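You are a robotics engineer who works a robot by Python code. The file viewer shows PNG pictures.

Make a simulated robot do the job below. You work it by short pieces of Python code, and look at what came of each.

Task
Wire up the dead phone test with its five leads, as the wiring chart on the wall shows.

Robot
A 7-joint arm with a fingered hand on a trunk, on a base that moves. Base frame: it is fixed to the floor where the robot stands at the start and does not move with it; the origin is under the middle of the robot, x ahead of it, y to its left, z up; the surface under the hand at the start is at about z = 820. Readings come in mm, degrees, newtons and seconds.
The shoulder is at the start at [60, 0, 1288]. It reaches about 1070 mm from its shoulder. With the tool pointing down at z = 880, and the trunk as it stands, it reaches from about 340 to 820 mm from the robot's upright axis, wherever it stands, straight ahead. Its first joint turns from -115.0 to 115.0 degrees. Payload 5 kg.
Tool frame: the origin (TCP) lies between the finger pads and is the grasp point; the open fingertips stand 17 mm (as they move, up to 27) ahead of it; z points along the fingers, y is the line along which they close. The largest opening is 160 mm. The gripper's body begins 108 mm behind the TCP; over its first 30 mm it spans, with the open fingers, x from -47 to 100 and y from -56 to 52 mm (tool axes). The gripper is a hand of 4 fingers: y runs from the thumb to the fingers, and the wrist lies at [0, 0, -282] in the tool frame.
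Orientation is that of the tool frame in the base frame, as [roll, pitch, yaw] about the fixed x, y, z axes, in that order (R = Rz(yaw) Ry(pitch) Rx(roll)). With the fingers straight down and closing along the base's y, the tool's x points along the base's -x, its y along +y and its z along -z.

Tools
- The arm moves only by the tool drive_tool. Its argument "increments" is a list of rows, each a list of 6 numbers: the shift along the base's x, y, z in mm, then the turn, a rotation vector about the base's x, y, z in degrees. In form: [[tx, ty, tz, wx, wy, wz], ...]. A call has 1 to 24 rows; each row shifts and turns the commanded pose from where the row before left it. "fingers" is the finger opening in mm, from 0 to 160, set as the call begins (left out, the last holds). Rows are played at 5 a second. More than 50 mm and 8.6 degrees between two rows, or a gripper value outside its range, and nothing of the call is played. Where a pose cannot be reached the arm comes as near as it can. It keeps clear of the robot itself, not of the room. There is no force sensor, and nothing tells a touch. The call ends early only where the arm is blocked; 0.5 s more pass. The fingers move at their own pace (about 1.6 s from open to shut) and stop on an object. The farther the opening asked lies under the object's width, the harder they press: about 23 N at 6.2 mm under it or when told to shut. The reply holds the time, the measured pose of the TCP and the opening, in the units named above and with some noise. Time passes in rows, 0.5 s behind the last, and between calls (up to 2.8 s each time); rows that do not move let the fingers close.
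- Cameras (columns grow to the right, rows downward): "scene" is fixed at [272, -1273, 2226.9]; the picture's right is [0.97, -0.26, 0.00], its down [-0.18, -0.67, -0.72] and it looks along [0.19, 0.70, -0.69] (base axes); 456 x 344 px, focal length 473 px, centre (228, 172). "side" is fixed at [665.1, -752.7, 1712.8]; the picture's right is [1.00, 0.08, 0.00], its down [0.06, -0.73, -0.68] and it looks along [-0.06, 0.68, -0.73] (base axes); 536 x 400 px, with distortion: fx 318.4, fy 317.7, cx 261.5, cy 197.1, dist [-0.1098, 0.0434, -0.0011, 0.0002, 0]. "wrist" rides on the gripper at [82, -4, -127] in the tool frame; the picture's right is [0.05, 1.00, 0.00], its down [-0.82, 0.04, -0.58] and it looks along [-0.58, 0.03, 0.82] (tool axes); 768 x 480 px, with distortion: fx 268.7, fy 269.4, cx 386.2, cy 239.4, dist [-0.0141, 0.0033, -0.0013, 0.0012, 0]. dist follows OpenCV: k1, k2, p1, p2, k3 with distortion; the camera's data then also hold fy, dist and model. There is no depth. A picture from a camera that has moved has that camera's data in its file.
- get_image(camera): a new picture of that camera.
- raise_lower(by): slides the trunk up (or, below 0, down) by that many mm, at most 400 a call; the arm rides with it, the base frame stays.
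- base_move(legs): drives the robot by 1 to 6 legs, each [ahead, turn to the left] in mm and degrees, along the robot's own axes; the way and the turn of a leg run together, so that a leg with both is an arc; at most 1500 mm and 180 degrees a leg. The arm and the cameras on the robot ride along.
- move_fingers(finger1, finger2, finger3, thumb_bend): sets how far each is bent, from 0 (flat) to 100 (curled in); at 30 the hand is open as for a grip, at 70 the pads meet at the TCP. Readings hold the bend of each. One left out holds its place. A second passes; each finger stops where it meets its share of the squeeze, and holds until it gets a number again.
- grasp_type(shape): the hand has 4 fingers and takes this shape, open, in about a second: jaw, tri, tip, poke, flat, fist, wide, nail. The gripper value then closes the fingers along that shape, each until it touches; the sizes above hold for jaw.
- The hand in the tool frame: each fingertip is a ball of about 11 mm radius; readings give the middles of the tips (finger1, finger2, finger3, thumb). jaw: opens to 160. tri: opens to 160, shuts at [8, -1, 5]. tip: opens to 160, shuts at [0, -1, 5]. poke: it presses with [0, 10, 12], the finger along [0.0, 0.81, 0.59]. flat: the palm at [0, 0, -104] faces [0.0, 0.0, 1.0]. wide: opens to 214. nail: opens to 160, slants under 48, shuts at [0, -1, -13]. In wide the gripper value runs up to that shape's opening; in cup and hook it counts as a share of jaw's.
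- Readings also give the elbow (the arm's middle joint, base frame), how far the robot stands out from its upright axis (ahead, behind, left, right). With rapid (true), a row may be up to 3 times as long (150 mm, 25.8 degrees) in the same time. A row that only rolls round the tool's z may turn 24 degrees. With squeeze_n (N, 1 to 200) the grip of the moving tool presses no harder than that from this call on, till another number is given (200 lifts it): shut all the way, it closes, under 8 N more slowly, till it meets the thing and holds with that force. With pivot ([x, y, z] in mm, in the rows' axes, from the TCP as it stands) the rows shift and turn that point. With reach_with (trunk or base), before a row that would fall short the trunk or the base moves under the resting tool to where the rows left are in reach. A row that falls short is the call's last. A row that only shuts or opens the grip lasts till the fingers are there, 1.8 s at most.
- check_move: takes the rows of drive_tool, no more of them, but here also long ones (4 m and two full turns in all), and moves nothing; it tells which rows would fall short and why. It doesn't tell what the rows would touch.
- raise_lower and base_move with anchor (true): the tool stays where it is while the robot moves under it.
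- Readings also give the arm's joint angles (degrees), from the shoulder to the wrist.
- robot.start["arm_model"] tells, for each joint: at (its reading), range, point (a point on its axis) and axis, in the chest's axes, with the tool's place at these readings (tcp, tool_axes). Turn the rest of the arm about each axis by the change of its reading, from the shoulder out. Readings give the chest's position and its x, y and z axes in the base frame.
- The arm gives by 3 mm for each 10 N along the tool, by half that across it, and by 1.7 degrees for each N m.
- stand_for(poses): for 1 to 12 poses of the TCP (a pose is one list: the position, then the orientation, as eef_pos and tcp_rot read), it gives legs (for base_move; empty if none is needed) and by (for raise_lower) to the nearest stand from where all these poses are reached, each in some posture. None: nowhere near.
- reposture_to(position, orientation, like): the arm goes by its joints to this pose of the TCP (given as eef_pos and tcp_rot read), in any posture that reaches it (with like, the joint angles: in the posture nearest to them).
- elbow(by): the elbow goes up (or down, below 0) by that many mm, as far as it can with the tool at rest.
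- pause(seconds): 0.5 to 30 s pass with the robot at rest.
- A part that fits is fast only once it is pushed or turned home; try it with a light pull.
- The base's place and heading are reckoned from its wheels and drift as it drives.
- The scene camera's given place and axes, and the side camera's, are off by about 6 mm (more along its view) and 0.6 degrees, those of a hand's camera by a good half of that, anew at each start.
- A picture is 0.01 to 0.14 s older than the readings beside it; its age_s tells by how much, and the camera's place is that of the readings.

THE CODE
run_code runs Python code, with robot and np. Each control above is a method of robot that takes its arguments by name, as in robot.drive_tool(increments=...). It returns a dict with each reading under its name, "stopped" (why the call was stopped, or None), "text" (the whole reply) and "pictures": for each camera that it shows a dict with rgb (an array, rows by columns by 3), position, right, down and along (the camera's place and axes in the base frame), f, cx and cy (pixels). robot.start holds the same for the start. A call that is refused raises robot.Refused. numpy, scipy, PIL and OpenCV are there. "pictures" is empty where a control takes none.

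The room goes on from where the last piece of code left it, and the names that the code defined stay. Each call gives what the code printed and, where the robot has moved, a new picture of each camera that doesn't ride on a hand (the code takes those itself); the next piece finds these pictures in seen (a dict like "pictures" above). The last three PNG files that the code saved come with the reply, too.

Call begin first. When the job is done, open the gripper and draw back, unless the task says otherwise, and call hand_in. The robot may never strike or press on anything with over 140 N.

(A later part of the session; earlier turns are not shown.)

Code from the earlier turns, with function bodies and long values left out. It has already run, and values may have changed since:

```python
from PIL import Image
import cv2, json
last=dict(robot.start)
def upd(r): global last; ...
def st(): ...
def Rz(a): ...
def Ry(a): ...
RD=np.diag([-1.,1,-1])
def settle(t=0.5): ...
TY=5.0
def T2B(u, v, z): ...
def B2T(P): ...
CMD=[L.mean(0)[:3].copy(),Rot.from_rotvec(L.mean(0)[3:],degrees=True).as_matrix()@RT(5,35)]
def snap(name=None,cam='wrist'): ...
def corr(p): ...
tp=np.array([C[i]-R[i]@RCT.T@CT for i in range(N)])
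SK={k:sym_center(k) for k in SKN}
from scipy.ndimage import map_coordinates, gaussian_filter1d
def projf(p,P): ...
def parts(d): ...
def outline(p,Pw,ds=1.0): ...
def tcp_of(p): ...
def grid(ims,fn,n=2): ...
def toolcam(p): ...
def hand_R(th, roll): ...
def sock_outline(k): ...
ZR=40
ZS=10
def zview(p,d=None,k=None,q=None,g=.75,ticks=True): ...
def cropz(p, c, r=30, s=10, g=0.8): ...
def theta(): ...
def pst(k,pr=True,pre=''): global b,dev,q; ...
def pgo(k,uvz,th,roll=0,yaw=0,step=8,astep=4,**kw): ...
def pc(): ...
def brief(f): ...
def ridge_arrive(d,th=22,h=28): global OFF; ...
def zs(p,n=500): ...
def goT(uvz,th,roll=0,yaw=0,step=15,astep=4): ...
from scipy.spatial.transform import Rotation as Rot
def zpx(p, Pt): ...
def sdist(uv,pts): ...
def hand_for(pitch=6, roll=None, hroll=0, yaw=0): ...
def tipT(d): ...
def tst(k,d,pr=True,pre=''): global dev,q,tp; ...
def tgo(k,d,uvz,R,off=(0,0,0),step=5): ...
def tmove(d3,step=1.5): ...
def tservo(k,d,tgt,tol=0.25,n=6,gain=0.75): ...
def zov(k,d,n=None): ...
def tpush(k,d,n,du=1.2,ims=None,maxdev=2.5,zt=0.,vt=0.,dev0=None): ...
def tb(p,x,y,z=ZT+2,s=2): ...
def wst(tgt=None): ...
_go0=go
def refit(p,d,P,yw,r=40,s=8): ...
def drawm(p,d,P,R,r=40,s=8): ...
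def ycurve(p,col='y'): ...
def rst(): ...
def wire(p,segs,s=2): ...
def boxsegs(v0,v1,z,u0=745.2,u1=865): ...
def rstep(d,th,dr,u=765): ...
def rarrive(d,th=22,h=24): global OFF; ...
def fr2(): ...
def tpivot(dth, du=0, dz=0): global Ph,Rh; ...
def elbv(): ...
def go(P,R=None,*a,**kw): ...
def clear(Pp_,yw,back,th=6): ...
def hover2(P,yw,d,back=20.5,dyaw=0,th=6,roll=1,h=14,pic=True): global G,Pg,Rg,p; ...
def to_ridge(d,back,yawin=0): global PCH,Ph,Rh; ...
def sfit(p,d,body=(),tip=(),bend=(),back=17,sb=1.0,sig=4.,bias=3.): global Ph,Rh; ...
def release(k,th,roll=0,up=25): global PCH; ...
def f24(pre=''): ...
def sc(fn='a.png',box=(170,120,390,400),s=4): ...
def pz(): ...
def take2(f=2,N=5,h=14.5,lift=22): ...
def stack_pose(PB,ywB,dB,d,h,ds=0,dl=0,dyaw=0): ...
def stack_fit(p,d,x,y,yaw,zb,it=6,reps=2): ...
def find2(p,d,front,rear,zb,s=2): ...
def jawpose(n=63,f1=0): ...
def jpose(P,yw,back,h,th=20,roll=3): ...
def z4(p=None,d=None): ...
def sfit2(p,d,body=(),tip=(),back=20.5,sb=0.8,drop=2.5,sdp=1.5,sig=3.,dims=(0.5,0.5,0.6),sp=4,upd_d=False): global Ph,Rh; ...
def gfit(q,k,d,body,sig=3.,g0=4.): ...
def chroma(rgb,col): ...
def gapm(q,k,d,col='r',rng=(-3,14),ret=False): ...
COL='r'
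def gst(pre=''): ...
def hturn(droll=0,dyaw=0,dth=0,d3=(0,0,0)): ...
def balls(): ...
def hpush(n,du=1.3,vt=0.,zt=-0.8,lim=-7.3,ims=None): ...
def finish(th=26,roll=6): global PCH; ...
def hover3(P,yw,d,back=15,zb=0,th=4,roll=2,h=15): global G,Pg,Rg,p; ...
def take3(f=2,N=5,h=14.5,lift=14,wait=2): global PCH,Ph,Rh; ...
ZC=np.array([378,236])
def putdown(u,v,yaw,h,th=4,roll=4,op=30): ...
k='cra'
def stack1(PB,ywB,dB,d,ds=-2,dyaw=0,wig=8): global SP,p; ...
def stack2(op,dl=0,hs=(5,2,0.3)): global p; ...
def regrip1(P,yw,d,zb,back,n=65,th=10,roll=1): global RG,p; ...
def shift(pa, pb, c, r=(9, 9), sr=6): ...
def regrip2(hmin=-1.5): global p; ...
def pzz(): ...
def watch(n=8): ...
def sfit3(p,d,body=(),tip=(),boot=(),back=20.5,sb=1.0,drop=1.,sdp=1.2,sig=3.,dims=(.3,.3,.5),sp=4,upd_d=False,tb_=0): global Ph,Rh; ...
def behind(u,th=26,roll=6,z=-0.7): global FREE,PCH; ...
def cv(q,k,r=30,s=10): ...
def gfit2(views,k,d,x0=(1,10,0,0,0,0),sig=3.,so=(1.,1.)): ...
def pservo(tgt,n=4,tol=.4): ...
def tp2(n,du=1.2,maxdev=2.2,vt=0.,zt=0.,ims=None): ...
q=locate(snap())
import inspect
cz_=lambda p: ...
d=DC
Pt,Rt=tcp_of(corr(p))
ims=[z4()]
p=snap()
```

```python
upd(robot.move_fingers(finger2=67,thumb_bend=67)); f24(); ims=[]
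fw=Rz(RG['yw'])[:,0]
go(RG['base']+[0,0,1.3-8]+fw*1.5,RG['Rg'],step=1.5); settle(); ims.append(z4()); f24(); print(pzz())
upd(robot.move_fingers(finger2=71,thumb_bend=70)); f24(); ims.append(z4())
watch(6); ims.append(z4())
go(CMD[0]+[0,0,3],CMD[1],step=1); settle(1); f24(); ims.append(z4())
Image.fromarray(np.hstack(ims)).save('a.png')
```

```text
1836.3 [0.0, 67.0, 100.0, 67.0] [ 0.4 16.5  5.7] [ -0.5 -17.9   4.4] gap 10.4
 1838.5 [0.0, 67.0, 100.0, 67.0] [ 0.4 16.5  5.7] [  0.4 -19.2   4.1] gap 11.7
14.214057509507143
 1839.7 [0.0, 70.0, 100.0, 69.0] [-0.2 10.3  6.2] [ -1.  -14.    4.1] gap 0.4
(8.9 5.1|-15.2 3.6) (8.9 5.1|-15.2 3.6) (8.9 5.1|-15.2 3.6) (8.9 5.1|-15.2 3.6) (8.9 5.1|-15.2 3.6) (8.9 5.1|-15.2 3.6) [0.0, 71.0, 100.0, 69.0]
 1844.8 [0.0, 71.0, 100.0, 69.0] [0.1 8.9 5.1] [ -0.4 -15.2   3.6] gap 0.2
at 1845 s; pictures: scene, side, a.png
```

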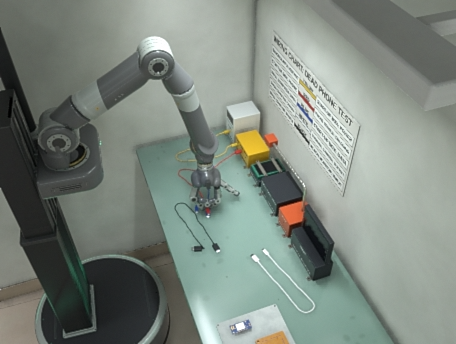

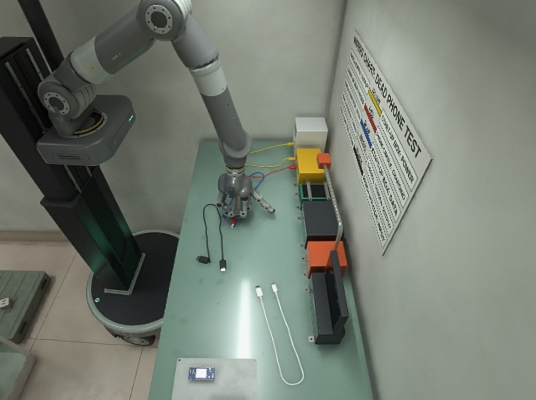

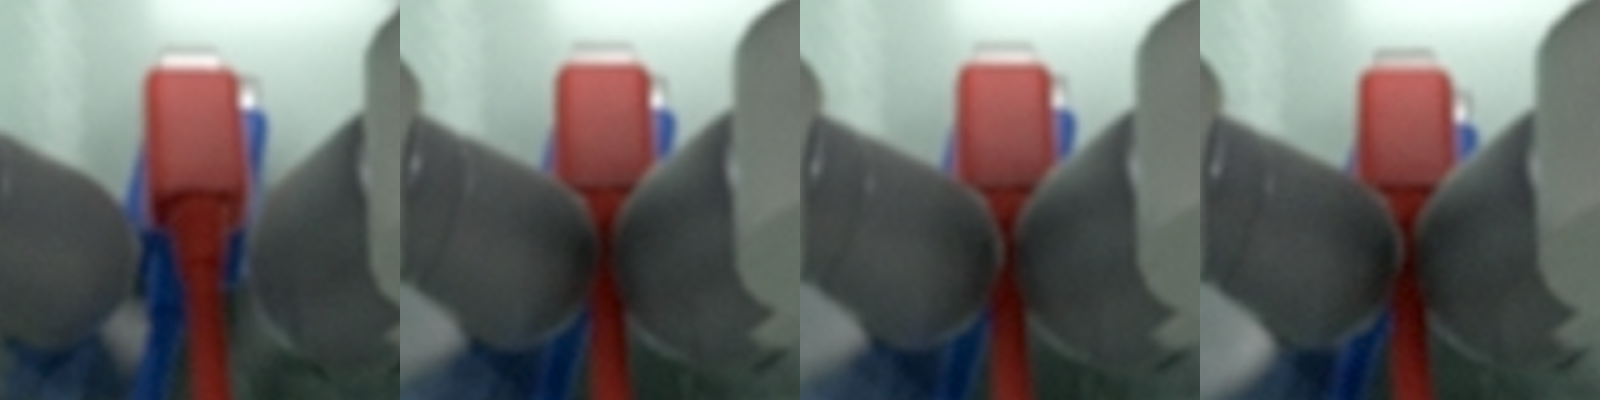

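```python
go(CMD[0]+[0,0,6],CMD[1],step=1); settle(); ims=[z4()]
for i in range(3):
    settle(4); f24(); ims.append(z4())
Image.fromarray(np.hstack(ims)).save('a.png'); p=snap(); Image.fromarray(zview(p)).save('b.png')
```

```text
1850.7 [0.0, 71.0, 100.0, 69.0] [0.1 8.9 5.1] [ -0.4 -15.2   3.6] gap 0.2
 1854.7 [0.0, 71.0, 100.0, 69.0] [0.1 8.9 5.1] [ -0.4 -15.2   3.6] gap 0.2
 1858.7 [0.0, 71.0, 100.0, 69.0] [0.1 8.9 5.1] [ -0.4 -15.2   3.6] gap 0.2
at 1859 s; pictures: scene, side, a.png, b.png
```

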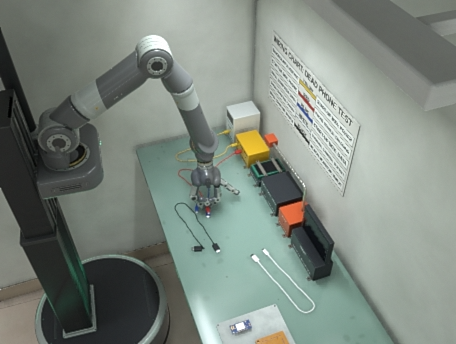

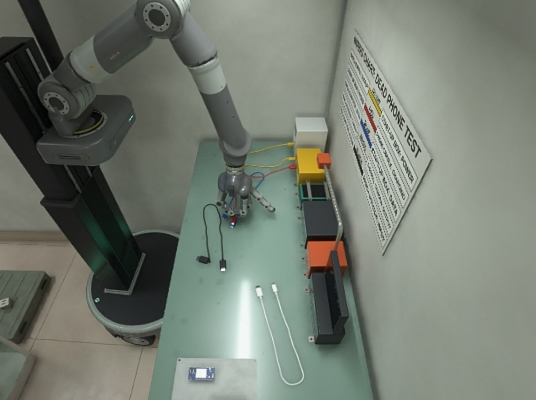

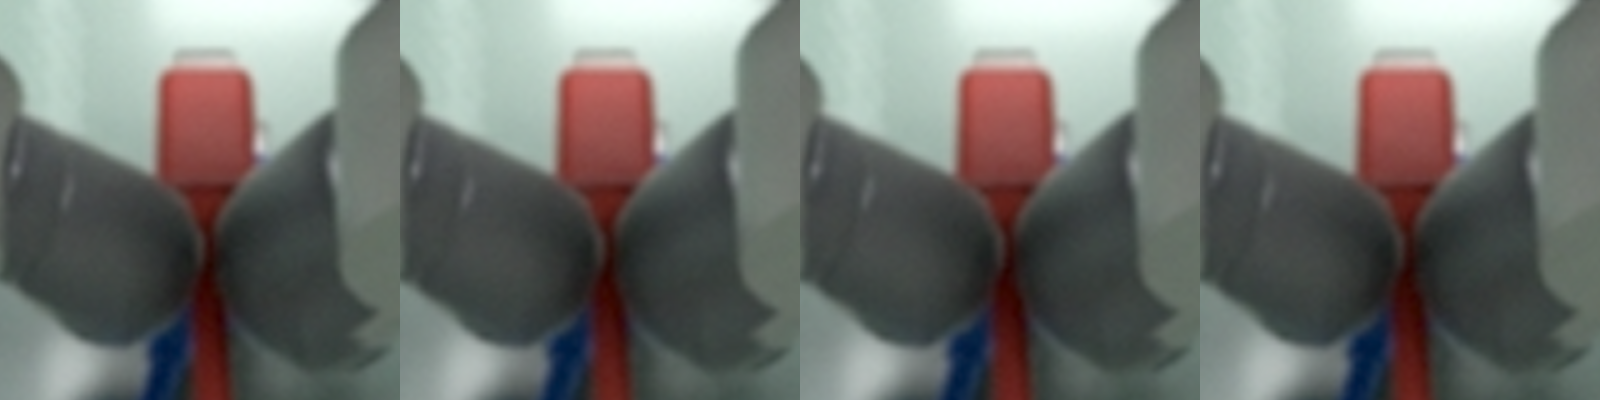

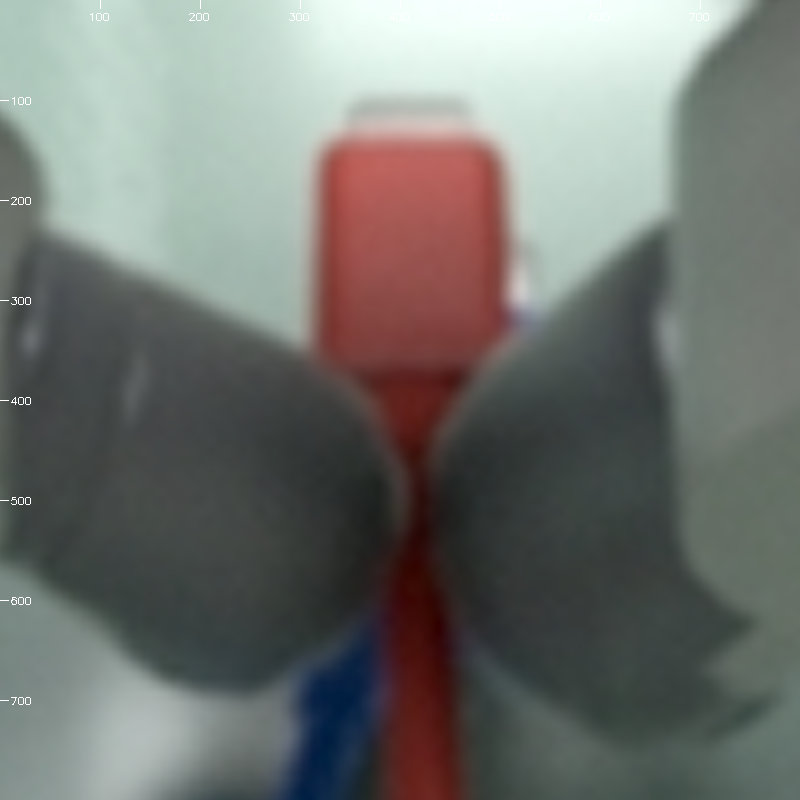

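```python
PCH=pc(); Rh=hand_R(10,-1.5)@Ry(1.7); Ph=pc()+Rh@np.array([33.5,0,-1.3])
sfit3(p,d,body=[(318,200),(316,300),(505,200),(507,290),(360,137),(410,137),(460,137)],tip=[(380,100),(440,100),(350,118),(470,118)],back=33.5,sb=1.5,drop=1.3,sdp=.6,sp=1.5)
Image.fromarray(zview(p,d)).save('b.png')
```

```text
res [-2. -3. -1. -4. -1. -0.  1. -0.  1. -2. -2.] sd [0.88 0.11 0.66 2.4  0.93 0.59] dims [12.48, 7.55, 24.7]
shoulder rel pinch [34.71  0.23 -1.48] hand tilt,roll,yaw rel plug [11.65  0.64 -1.63]
at 1859 s; pictures: b.png
```

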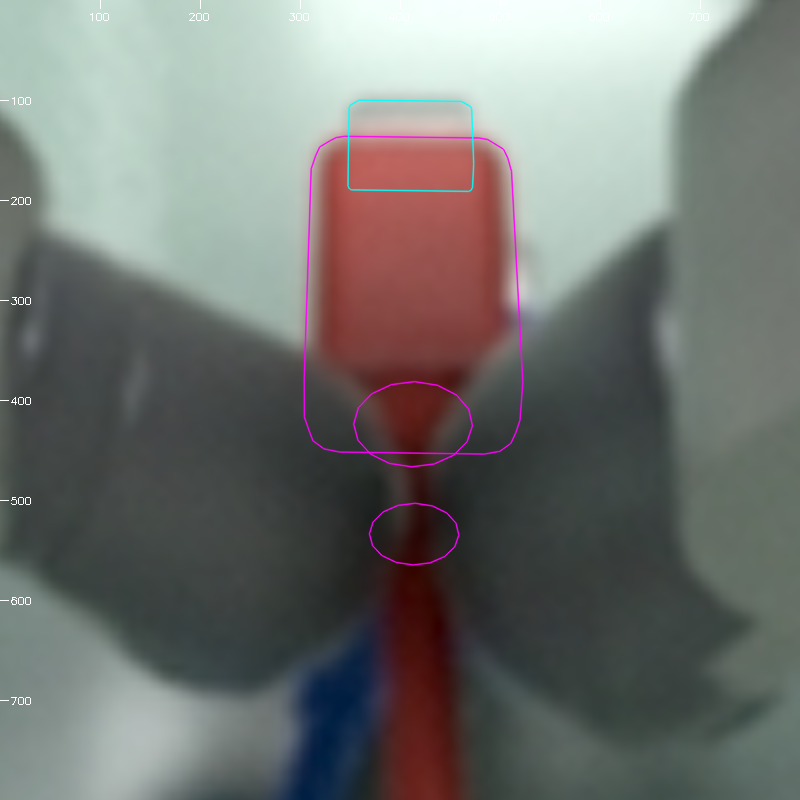

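```python
p_ref=p
goT((515,-45,872),10,-1.5,-99,step=6)
goT((570,-50,875),11,-1,-55,step=8,astep=5)
goT((640,-15,872),12,0,-10,step=8,astep=5); settle(); f24()
RI=hand_for(pitch=1,roll=0); print(Rot.from_matrix(Rz(-TY)@RI@RD.T).as_euler('yxz',degrees=True))
tgo(k,d,[-25,0,1],RI,step=8); tst(k,d); st()
Image.fromarray(zov(k,d)).save('a.png'); sc('b.png',box=(190,130,330,280),s=5)
```

```text
go err [3.99 1.73 1.98] [-0.  -0.   0.3]
 1866.0 [0.0, 71.0, 100.0, 69.0] [0.1 8.9 5.1] [ -0.4 -15.2   3.6] gap 0.2
[-12.65   0.67  -1.62]
 tip [-22.25  -0.12   2.99] dev [ 2.75 -0.12  1.99] rpy [ 0.5 -0.8  0.1] f3 46.7 n 14 [0.1, 8.9, 5.1] [-0.4, -15.2, 3.6]
t 1868.1 pos [678.5, 64.1, 874.0] rot [178.9, 12.4, -176.8] w 130.8 J [14.4, 58.3, 26.2, 97.1, -62.7, 27.9, -52.0] elb [402.3, -69.4, 1457.1] chest [0.3, 0.0, 1283.2]
at 1868 s; pictures: scene, side, a.png, b.png
```

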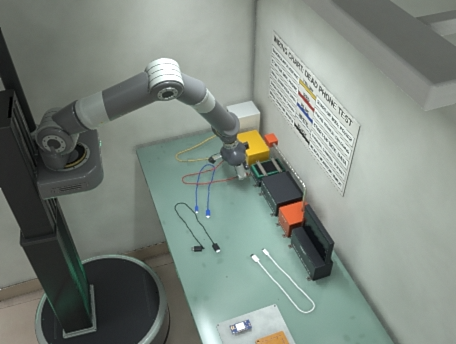

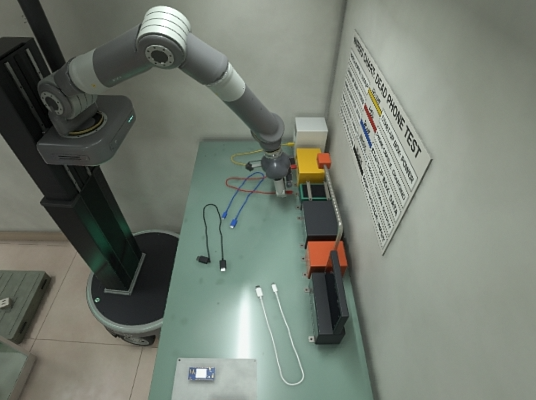

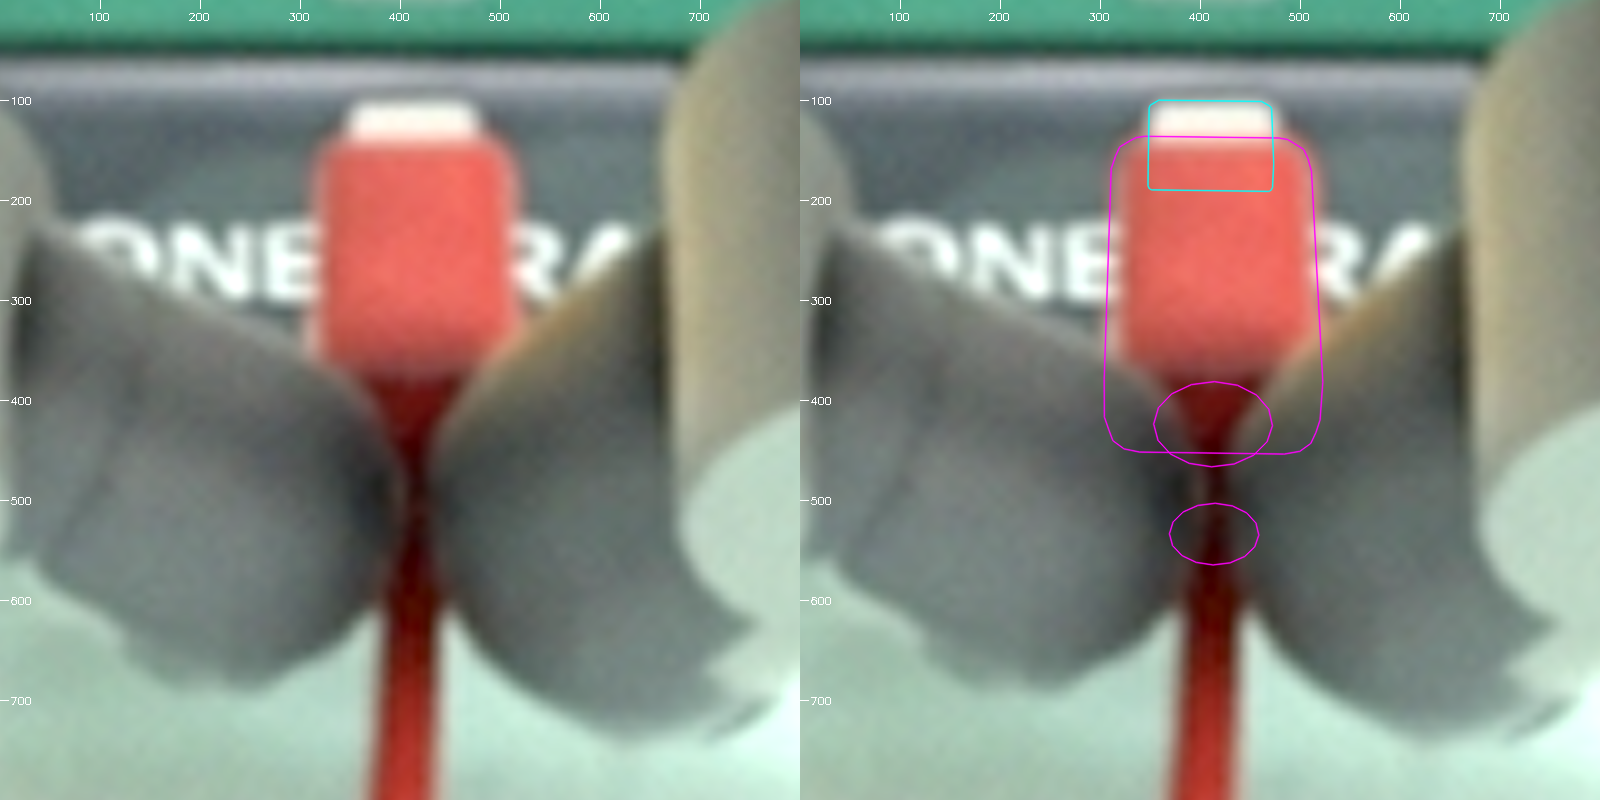

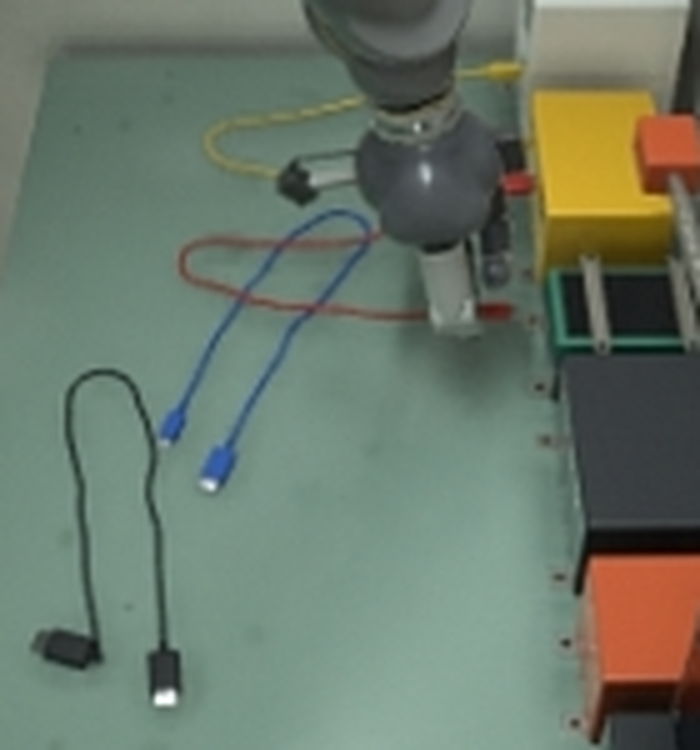

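```python
tgo(k,d,[-8,0,0],RI,off=dev); tst(k,d); tservo(k,d,[-2.2,0,0])
Image.fromarray(zov(k,d)).save('a.png')
```

```text
tip [-7.82 -0.54 -1.31] dev [ 2.93 -0.66  0.68] rpy [ 0.5 -0.8  0.1] f3 33.5 n 15 [0.1, 8.9, 5.1] [-0.4, -15.2, 3.6]
go err [3.76 1.29 0.81] [0.39 0.27 0.06]
go err [3.66 1.49 1.3 ] [0.39 0.27 0.06]
go err [3.53 1.6  1.6 ] [0.39 0.27 0.06]
go err [4.61 0.68 0.24] [0.39 0.27 0.06]
servo 5 tip [-1.96  0.31 -0.42] dev [3.65 0.35 1.05] rpy [ 0.5 -0.8  0.2] f3 30.8 n 16 [0.1, 8.9, 5.1] [-0.4, -15.2, 3.6]
at 1876 s; pictures: scene, side, a.png
```

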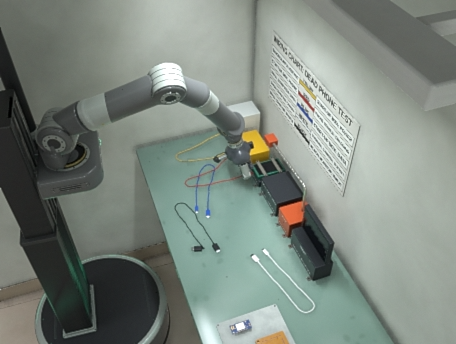

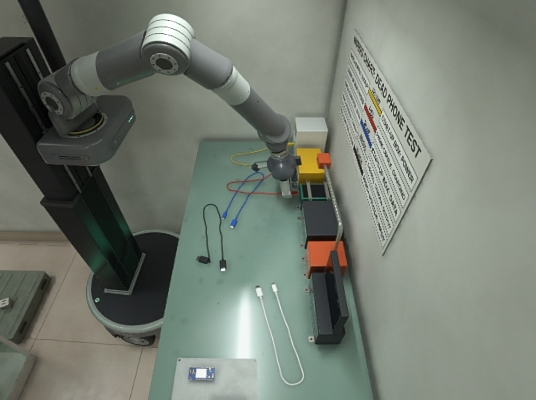

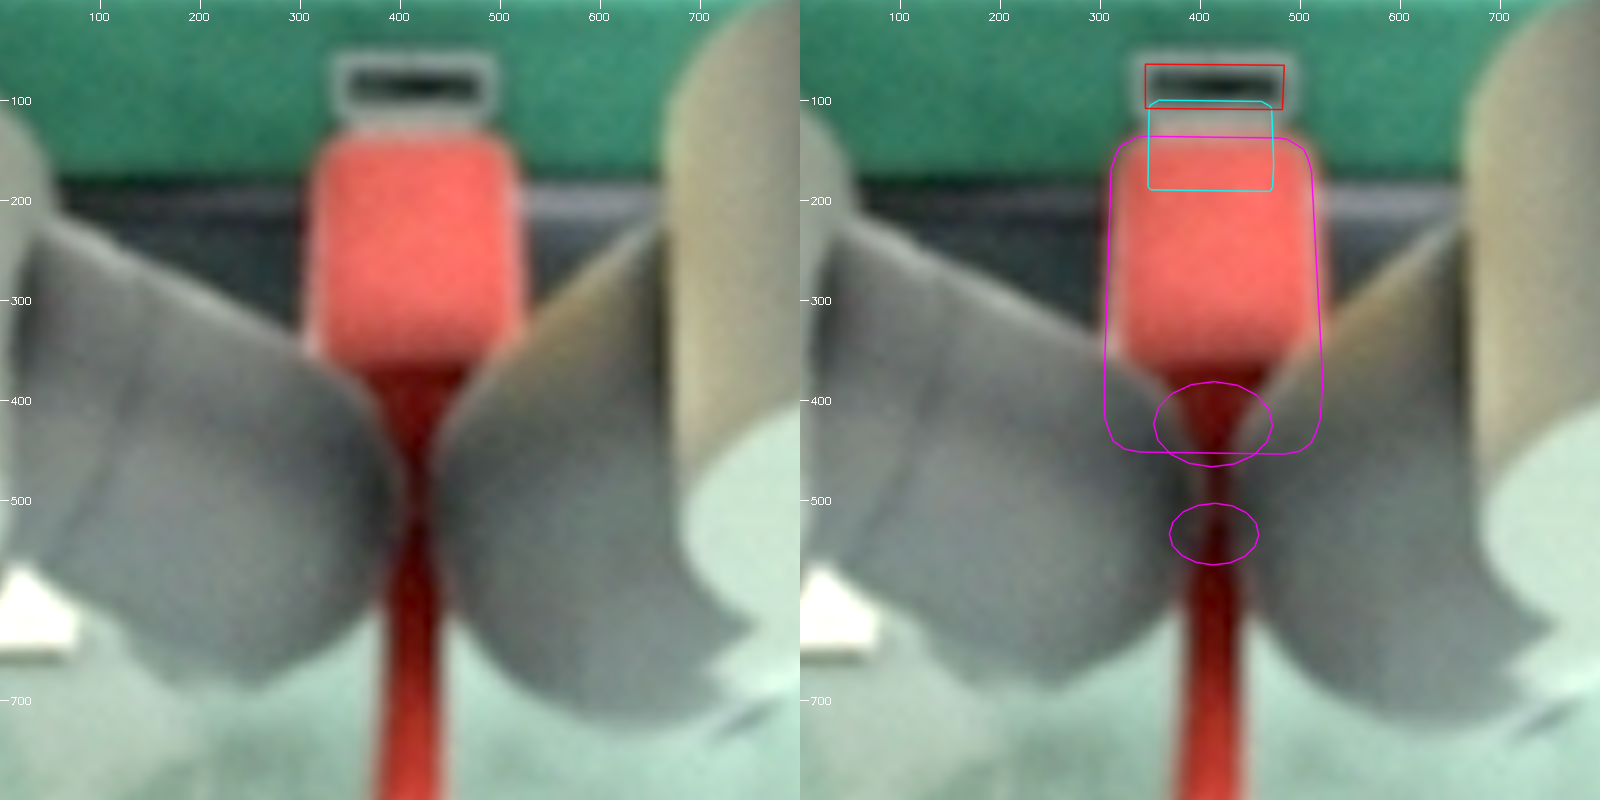

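```python
dev0=dev.copy(); dev0[0]-=0.3; ims=[]; tp2(6,du=1.0,maxdev=1.8,zt=0.1,ims=ims); grid(ims,'a.png',6)
```

```text
tip [-1.9  0.3  0.4] dev [-0.7  0.2  0.5] gap 9.25 y 8.9 -15.2 z 5.1 3.6 16
tip [-0.9  0.   0.2] dev [-0.6  0.1  0.5] gap 8.67 y 8.9 -15.2 z 5.1 3.6 16
tip [ 0.5  0.2 -0.3] dev [-0.2  0.3  0.1] gap 7.56 y 8.9 -15.2 z 5.1 3.6 16
tip [ 0.9 -0.2 -0.4] dev [-0.8  0.1 -0.3] gap 7.3 y 8.9 -15.2 z 5.1 3.6 17
tip [ 0.9 -0.2 -0.4] dev [-1.8 -0.  -0.5] gap 7.25 y 8.9 -15.2 z 5.1 3.6 17
at 1881 s; pictures: scene, side, a.png
```

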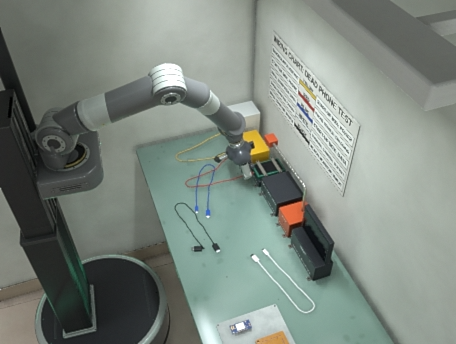

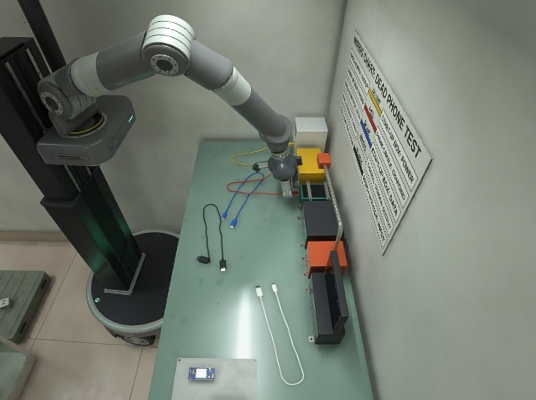

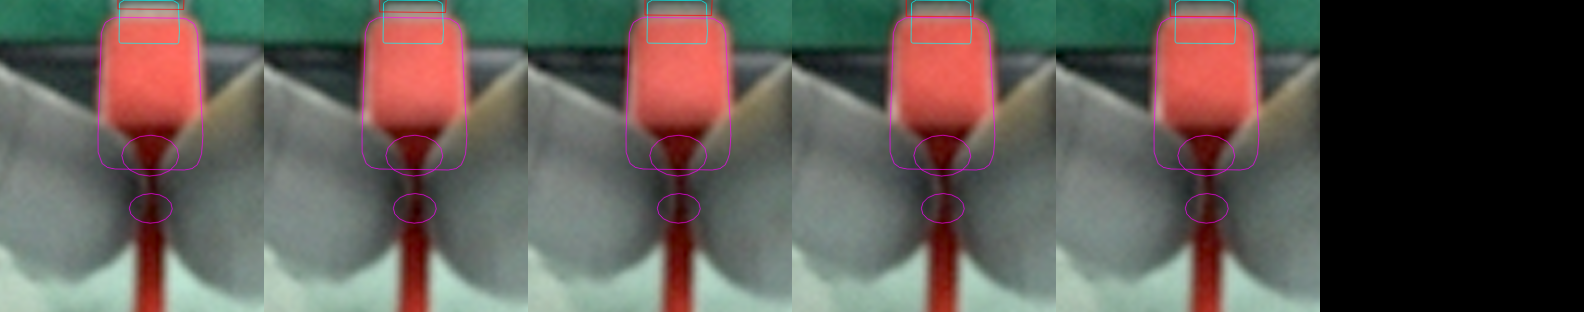

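```python
def mouth(q,r=16,s=22,ov=True):
    c=projf(q,T2B(*(SK[k]+[-3,0,0]))[None])[0]; o,f=cropz(q,c,r,s,0.8)
    if ov:
        pt=toolcam(q)
        for pp,cc in zip(parts(d)[:2],[(255,0,255),(0,255,255)]):
            uv=f(outline(pt,pp@Rh.T+Ph)[1]); cv2.polylines(o,[np.round(uv*16).astype(np.int32)],True,cc,1,cv2.LINE_AA,4)
        uv=f(projf(q,sock_outline(k))); cv2.polylines(o,[np.round(uv*16).astype(np.int32)],True,(255,0,0),1,cv2.LINE_AA,4)
    return o
Image.fromarray(np.hstack([mouth(q,ov=False),mouth(q)])).save('a.png')
print(sock_outline(k).round(1),[np.array(B2T(x))-SK[k] for x in sock_outline(k)])
```

```text
[[742.6  62.6 864.6]
 [741.7  72.1 864.6]
 [741.7  72.1 868.4]
 [742.6  62.6 868.4]] [array([ 0. , -4.8, -1.9]), array([ 0. ,  4.8, -1.9]), array([0. , 4.8, 1.9]), array([ 0. , -4.8,  1.9])]
at 1881 s; pictures: a.png
```

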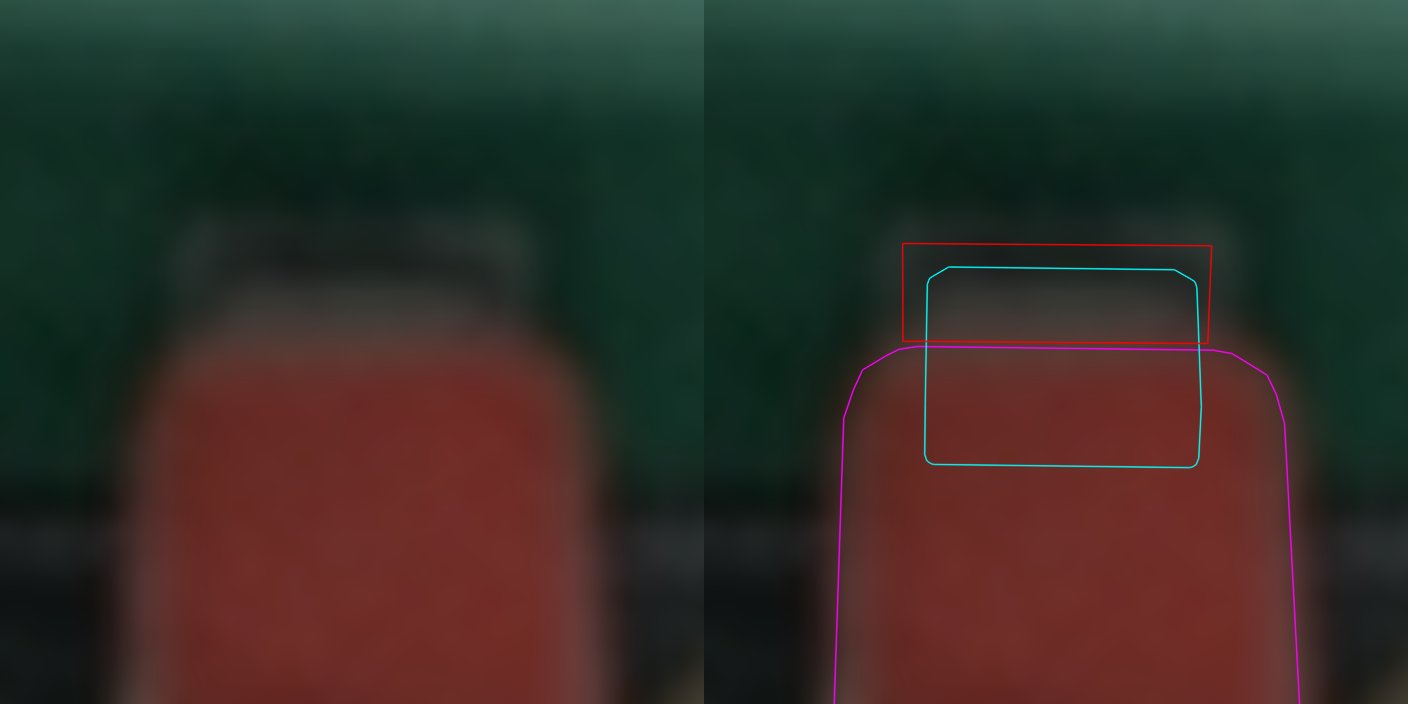

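```python
tmove([-3,0,0]); tservo(k,d,[-1.2,0,0.6],n=4); dev0=dev.copy(); ims=[]; tp2(6,du=1.0,maxdev=1.8,zt=0.6,ims=ims)
Image.fromarray(np.hstack([mouth(q,ov=False),mouth(q)])).save('a.png')
```

```text
go err [ 4.28 -0.36 -0.45] [0.4  0.17 0.06]
servo 2 tip [-1.13 -0.15  0.57] dev [3.15 0.53 0.49] rpy [ 0.5 -0.9  0.1] f3 31.2 n 16 [0.1, 8.9, 5.1] [-0.4, -15.2, 3.6]
tip [-0.3 -0.5  0.4] dev [-0.2 -0.4 -0.2] gap 8.27 y 8.9 -15.2 z 5.1 3.6 16
tip [ 0.8 -0.6  0.9] dev [-0.1 -0.8  0.2] gap 7.0 y 8.9 -15.2 z 5.1 3.6 18
tip [ 1.3 -0.   0.9] dev [-0.6 -0.6  0.4] gap 6.41 y 8.9 -15.2 z 5.1 3.6 17
tip [ 1.8 -0.1  0.5] dev [-1.1 -0.7  0.2] gap 6.19 y 8.9 -15.2 z 5.1 3.6 17
tip [2.1 0.2 0.2] dev [-1.8 -0.5 -0.1] gap 6.21 y 8.9 -15.2 z 5.1 3.6 18
at 1889 s; pictures: scene, side, a.png
```

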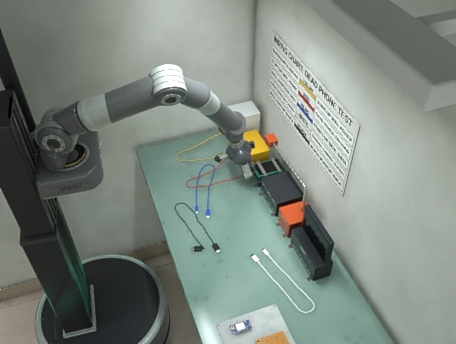

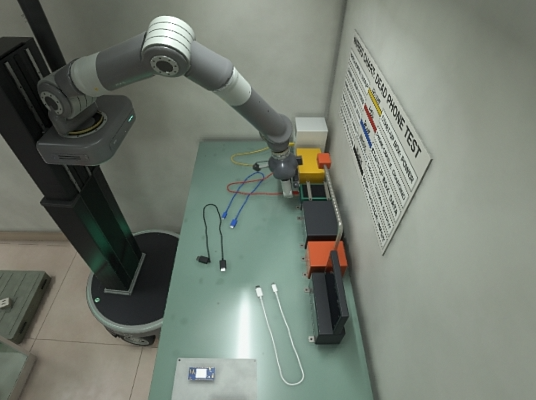

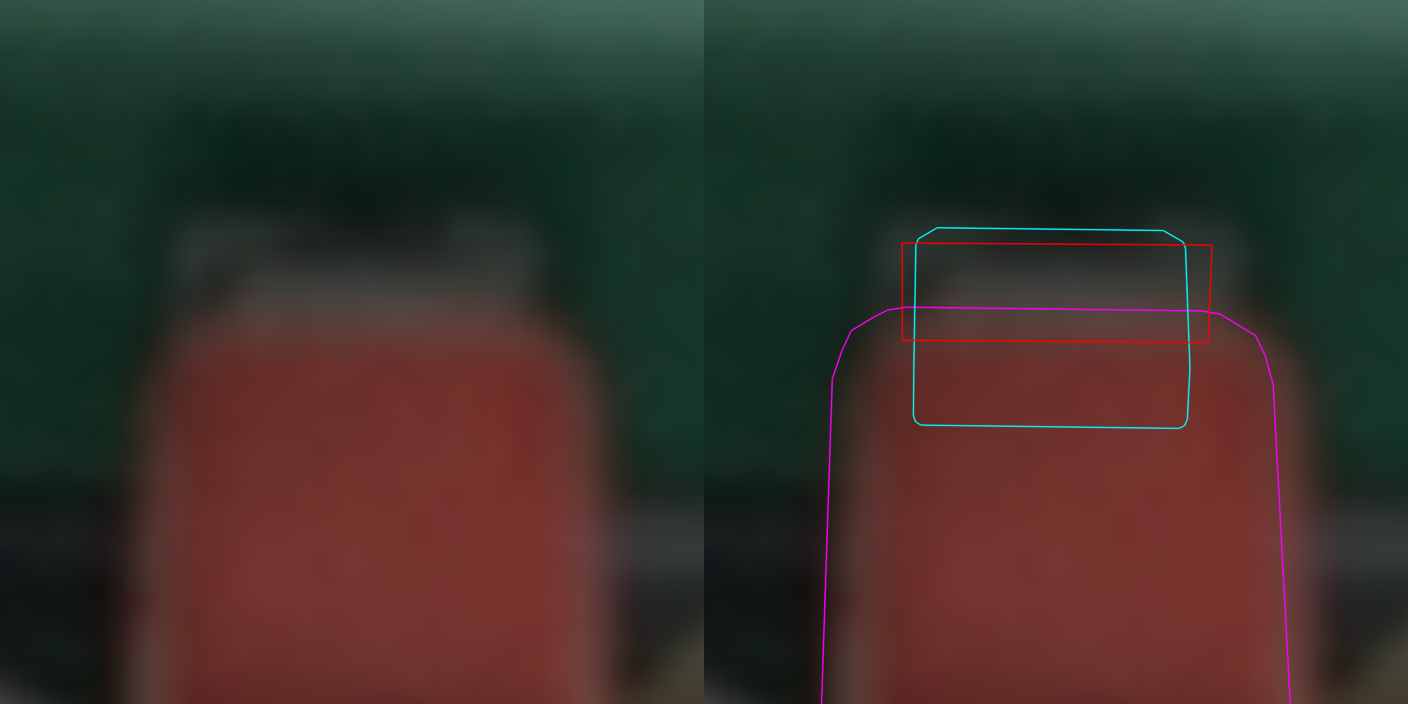

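```python
tmove([-7,0,0]); tst(k,d); Image.fromarray(zov(k,d)).save('a.png')
print(SK[k])
```

```text
go err [4.39 0.77 0.39] [0.4  0.17 0.16]
 tip [-2.91  0.61  0.78] dev [3.37 0.48 0.9 ] rpy [ 0.5 -0.8  0.2] f3 32.3 n 16 [0.1, 8.9, 5.1] [-0.4, -15.2, 3.6]
[745.2    2.4  866.54]
at 1891 s; pictures: scene, side, a.png
```

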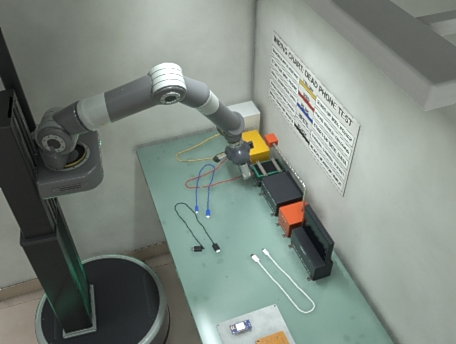

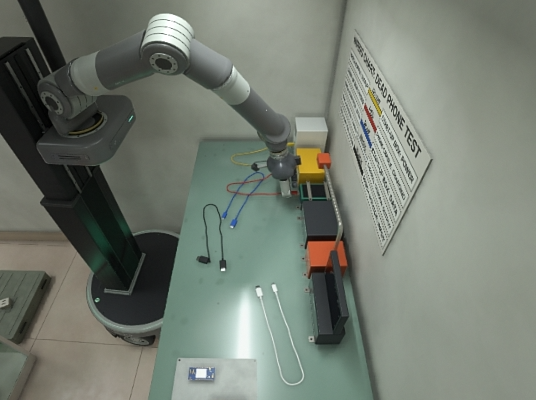

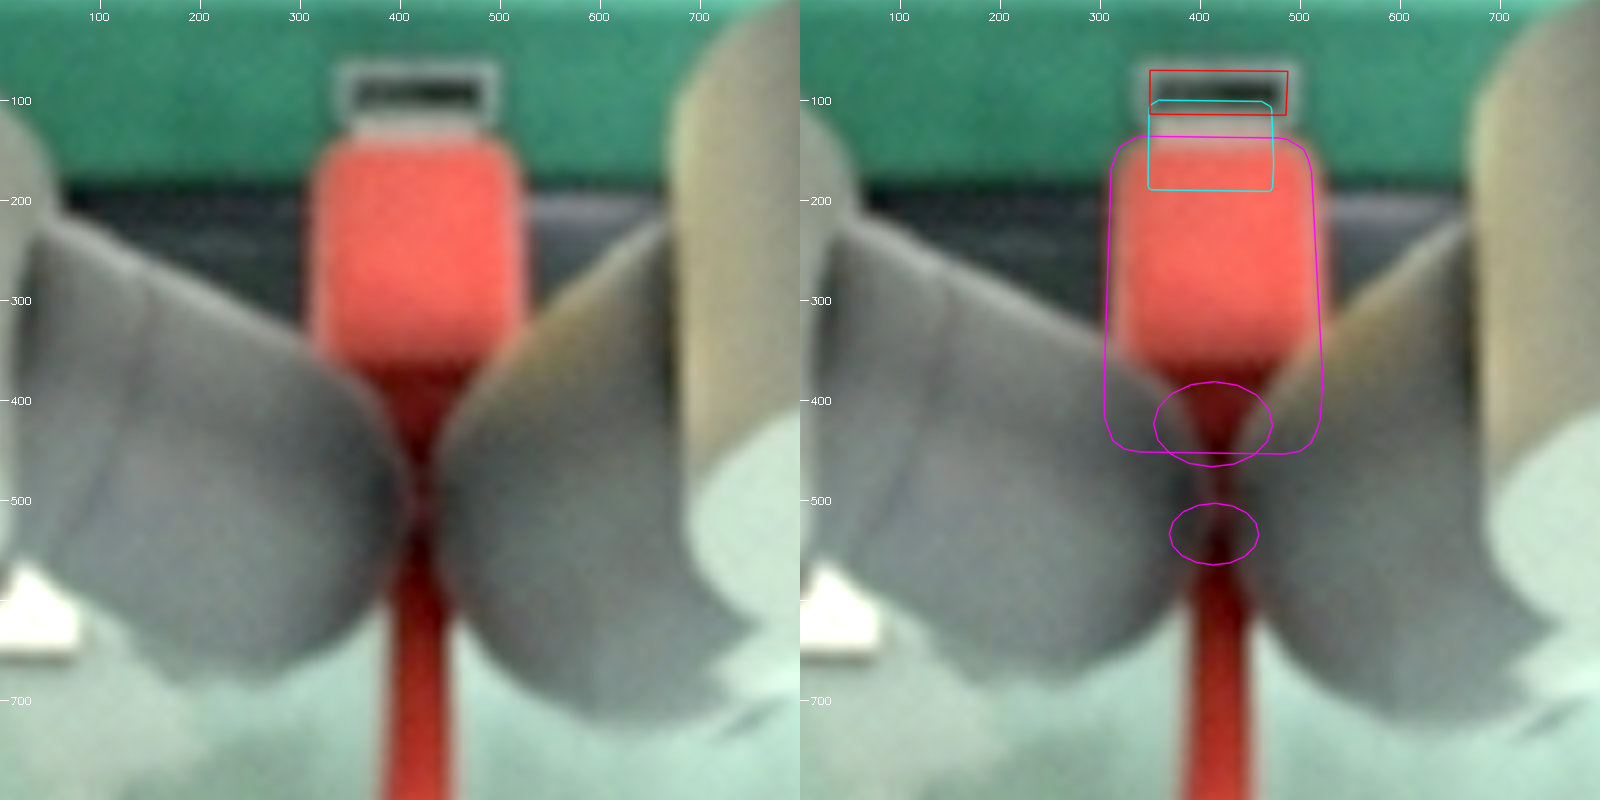

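```python
def zraw(p):
    M_=np.array([[-1/ZS,0,ZC[0]+ZR],[0,-1/ZS,ZC[1]+ZR]]);n=2*ZR*ZS
    return cv2.warpAffine(p['rgb'].astype(np.float32),M_,(n,n),flags=cv2.INTER_CUBIC|cv2.WARP_INVERSE_MAP)
def edge1(y,lo,hi,sg=1):
    g=np.gradient(gaussian_filter1d(y,5))*sg; i=lo+np.argmax(g[lo:hi]); x=np.arange(len(y)); w=np.clip(g-.5*g[i],0,None)*(abs(x-i)<22); return float((x*w).sum()/w.sum())
def ptrack(p,cx=415,yf=140,yr=365,hw=105):
    z=zraw(p); c=chroma(z.reshape(-1,3),COL).reshape(z.shape[:2]); L=z.sum(2)
    f=edge1(c[:,cx-45:cx+45].mean(1),max(yf-70,0),yf+70); r=edge1(L[:,cx-25:cx+25].mean(1),yr-50,yr+50,-1)
    row=c[int(f)+45:int(f)+95].mean(0); l=edge1(row,cx-hw-50,cx-hw+50); rr=edge1(row,cx+hw-50,cx+hw+50,-1)
    return np.array([(l+rr)/2,rr-l,f,r]).round(1)
print(ptrack(p_ref),ptrack(q))
```

```text
[411.3 178.7 140.4 366. ] [410.7 215.8 145.5 358.6]
at 1891 s; pictures: none, as the robot has not moved
```

```python
def lin(z,col):
    r,g_,b_=[z[...,i] for i in range(3)]
    return {'r':r-g_,'b':b_-g_,'w':(r+g_+b_)/3,'k':-(r+g_+b_)/3}[col]
def ptrack(p,cx=415,yf=140,yr=365,hw=100):
    z=zraw(p); c=lin(z,COL); L=z.sum(2)
    f=edge1(c[:,cx-45:cx+45].mean(1),max(yf-70,0),yf+70); r=edge1(L[:,cx-25:cx+25].mean(1),yr-50,yr+50,-1)
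    row=c[int(f)+45:int(f)+95].mean(0); l=edge1(row,cx-hw-50,cx-hw+50); rr=edge1(row,cx+hw-50,cx+hw+50,-1)
    return np.array([(l+rr)/2,rr-l,f,r]).round(1)
print(ptrack(p_ref),ptrack(q))
tst(k,d); print(ptrack(q))
```

```text
[411.5 187.6 133.6 366. ] [415.8 198.7 143.2 358.6]
 tip [-2.9   0.62  0.78] dev [3.38 0.49 0.9 ] rpy [ 0.5 -0.8  0.2] f3 32.3 n 16 [0.1, 8.9, 5.1] [-0.4, -15.2, 3.6]
[416.1 199.3 142.4 357.3]
at 1891 s; pictures: none, as the robot has not moved
```

```python
def pivot(dn,rt):
    global Ph,Rh
    c=pc(); Q=Rh@Rz(-rt)@Ry(dn)@Rh.T; Ph=c+Q@(Ph-c); Rh=Q@Rh
pivot(1.4,0.5); T0=ptrack(q)
def peck(zt,vt=0,u0=-0.8,maxdev=1.3,n=6,du=.9,umax=3.4):
    global dev0
    tst(k,d,pr=False)
    if tp[0]>u0-1.5: tmove([u0-1.8-tp[0]+min(0,(dev-dev0)[0])-0.8,0,0],step=2)
    for i in range(6):
        tst(k,d,pr=False); e=np.array([u0,vt,zt])-tp
        if np.hypot(e[1],e[2])<.22 and abs(e[0])<.6: break
        tmove(np.clip(e*[.6,.7,.7],-2,2))
    dev0=dev.copy(); print('start',tp.round(2),ptrack(q)-T0)
    for i in range(n):
        tmove([du,np.clip(.5*(vt-tp[1]),-.3,.3),np.clip(.5*(zt-tp[2]),-.3,.3)]); tst(k,d,pr=False)
        print('   tip',tp.round(2),'dev',(dev-dev0).round(1),'trk',ptrack(q)-T0,'gap',gapm(q,k,d,COL))
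        if (dev-dev0)[0]<-maxdev or tp[0]>umax: break
    return tp[0]
import builtins
_p=print
def _goq(on=True):
    global QUIET; QUIET=on
src=inspect.getsource(_go0).replace("np.linalg.norm(e)>4 ","np.linalg.norm(e)>6.5 ").replace("def go(","def _go0(")
exec(src,globals())
r1=peck(-0.7); m1=mouth(q)
Image.fromarray(np.hstack([mouth(q,ov=False),m1])).save('a.png')
```

```text
start [-0.57  0.56 -0.78] [ 8.9  0.  -2.   1.5]
   tip [ 0.08 -0.68 -0.27] dev [-0.1 -0.6  0.4] trk [-2.8  1.4  4.1  3.5] gap 7.66
   tip [ 0.59 -0.99 -0.31] dev [-0.5 -1.2  0.6] trk [-4.4  1.8  4.3  3.5] gap 7.26
   tip [ 1.17 -0.37 -0.42] dev [-0.8 -0.9  0.7] trk [1.  2.4 3.3 4.4] gap 6.64
   tip [ 1.81 -0.11 -0.72] dev [-1.1 -0.8  0.5] trk [ 5.1 -0.1  3.4  4.5] gap 6.41
   tip [ 2.03  0.16 -1.04] dev [-1.8 -0.6  0.2] trk [ 7.6  0.6 -0.8  5.2] gap 6.01
at 1901 s; pictures: scene, side, a.png
```

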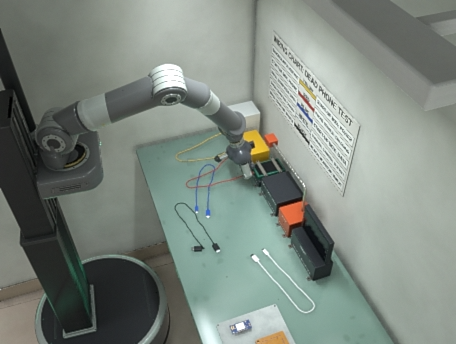

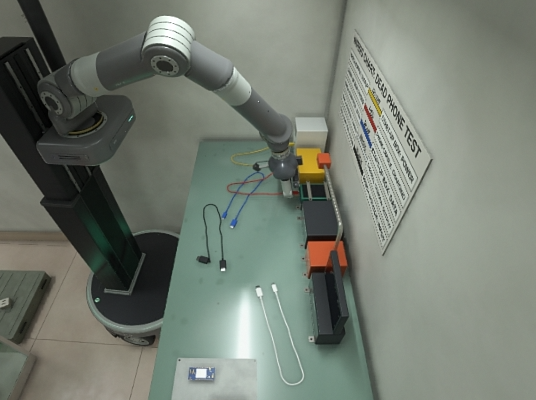

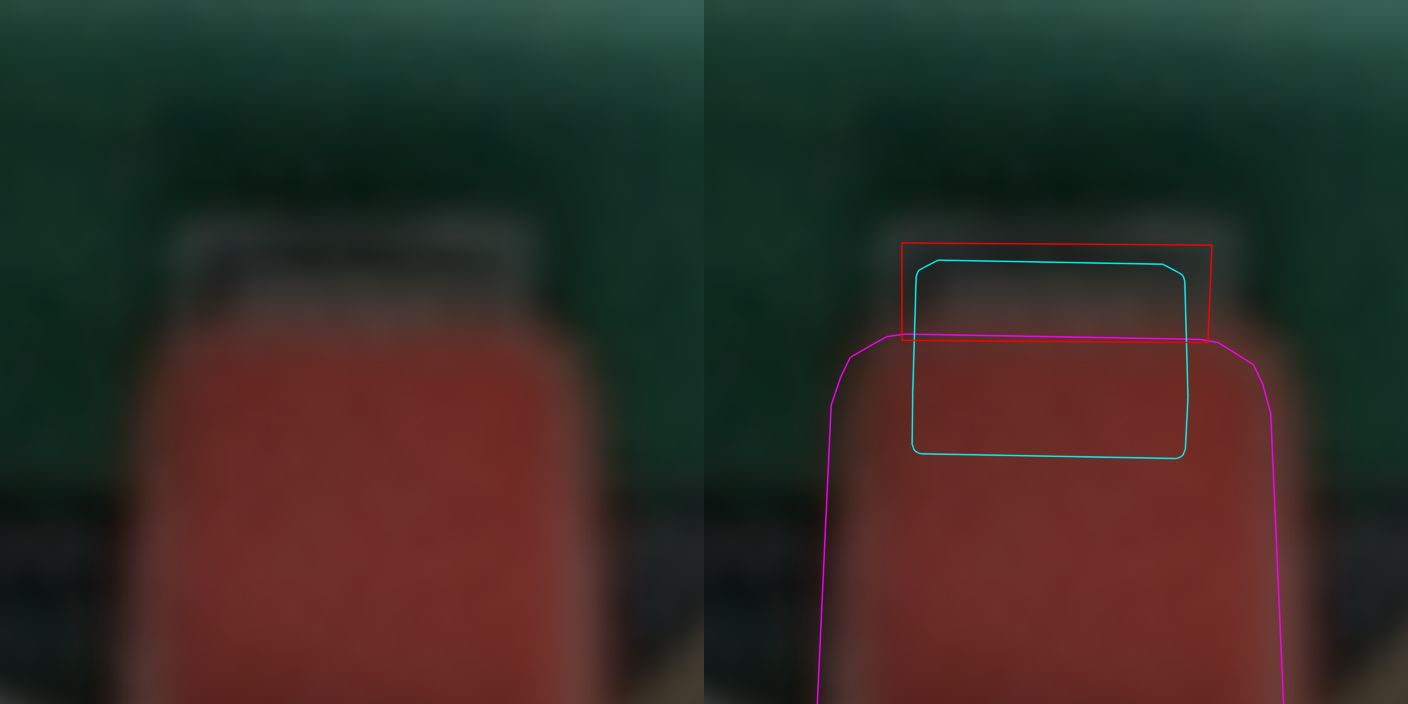

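```python
def bpush(n,du=1.2,vt=-.3,zt=-.9,maxdev=4.8,ims=None):
    for i in range(n):
        t0=tp[0]
        tmove([du,np.clip(.5*(vt-tp[1]),-.4,.4),np.clip(.5*(zt-tp[2]),-.4,.4)]); tst(k,d,pr=False); f=np.array(last['fingertips'])
        tk=ptrack(q)-T0
        print('tip',tp.round(2),'dev',(dev-dev0).round(1),'trk',tk,'gap',gapm(q,k,d,COL),'y',f[1,1],f[3,1],'x',f[1,0],f[3,0])
        if ims is not None: ims.append(cv2.resize(zview(q,ticks=False)[0:650,150:680],None,fx=.5,fy=.5,interpolation=cv2.INTER_AREA))
        if (dev-dev0)[0]<-maxdev or abs(tk[0])>25 or abs(tk[2])>35: break
ims=[]; bpush(5,ims=ims); grid(ims,'a.png',6)
```

```text
tip [ 2.5   0.1  -1.48] dev [-2.5 -0.4 -0.3] trk [ 7.1  0.7 -3.1  4.3] gap 5.88 y 8.9 -15.2 x 0.1 -0.4
tip [ 3.42 -0.1  -0.89] dev [-2.8 -0.4 -0. ] trk [4.6 0.8 3.3 8.4] gap 4.98 y 8.9 -15.2 x 0.1 -0.4
tip [ 4.09 -0.25 -0.94] dev [-3.3 -0.4 -0.1] trk [3.6 1.1 3.9 6.3] gap 4.25 y 8.9 -15.2 x 0.1 -0.4
tip [ 4.86 -0.49 -0.99] dev [-3.7 -0.7 -0.1] trk [-0.6  2.7  2.2  6.5] gap 1.64 y 8.9 -16.4 x 0.1 0.3
tip [ 7.13 -0.27 -1.07] dev [-2.7 -0.5 -0.3] trk [ 1.5  2.8 -1.1  7.4] gap -0.57 y 8.9 -16.4 x 0.1 0.3
at 1906 s; pictures: scene, side, a.png
```

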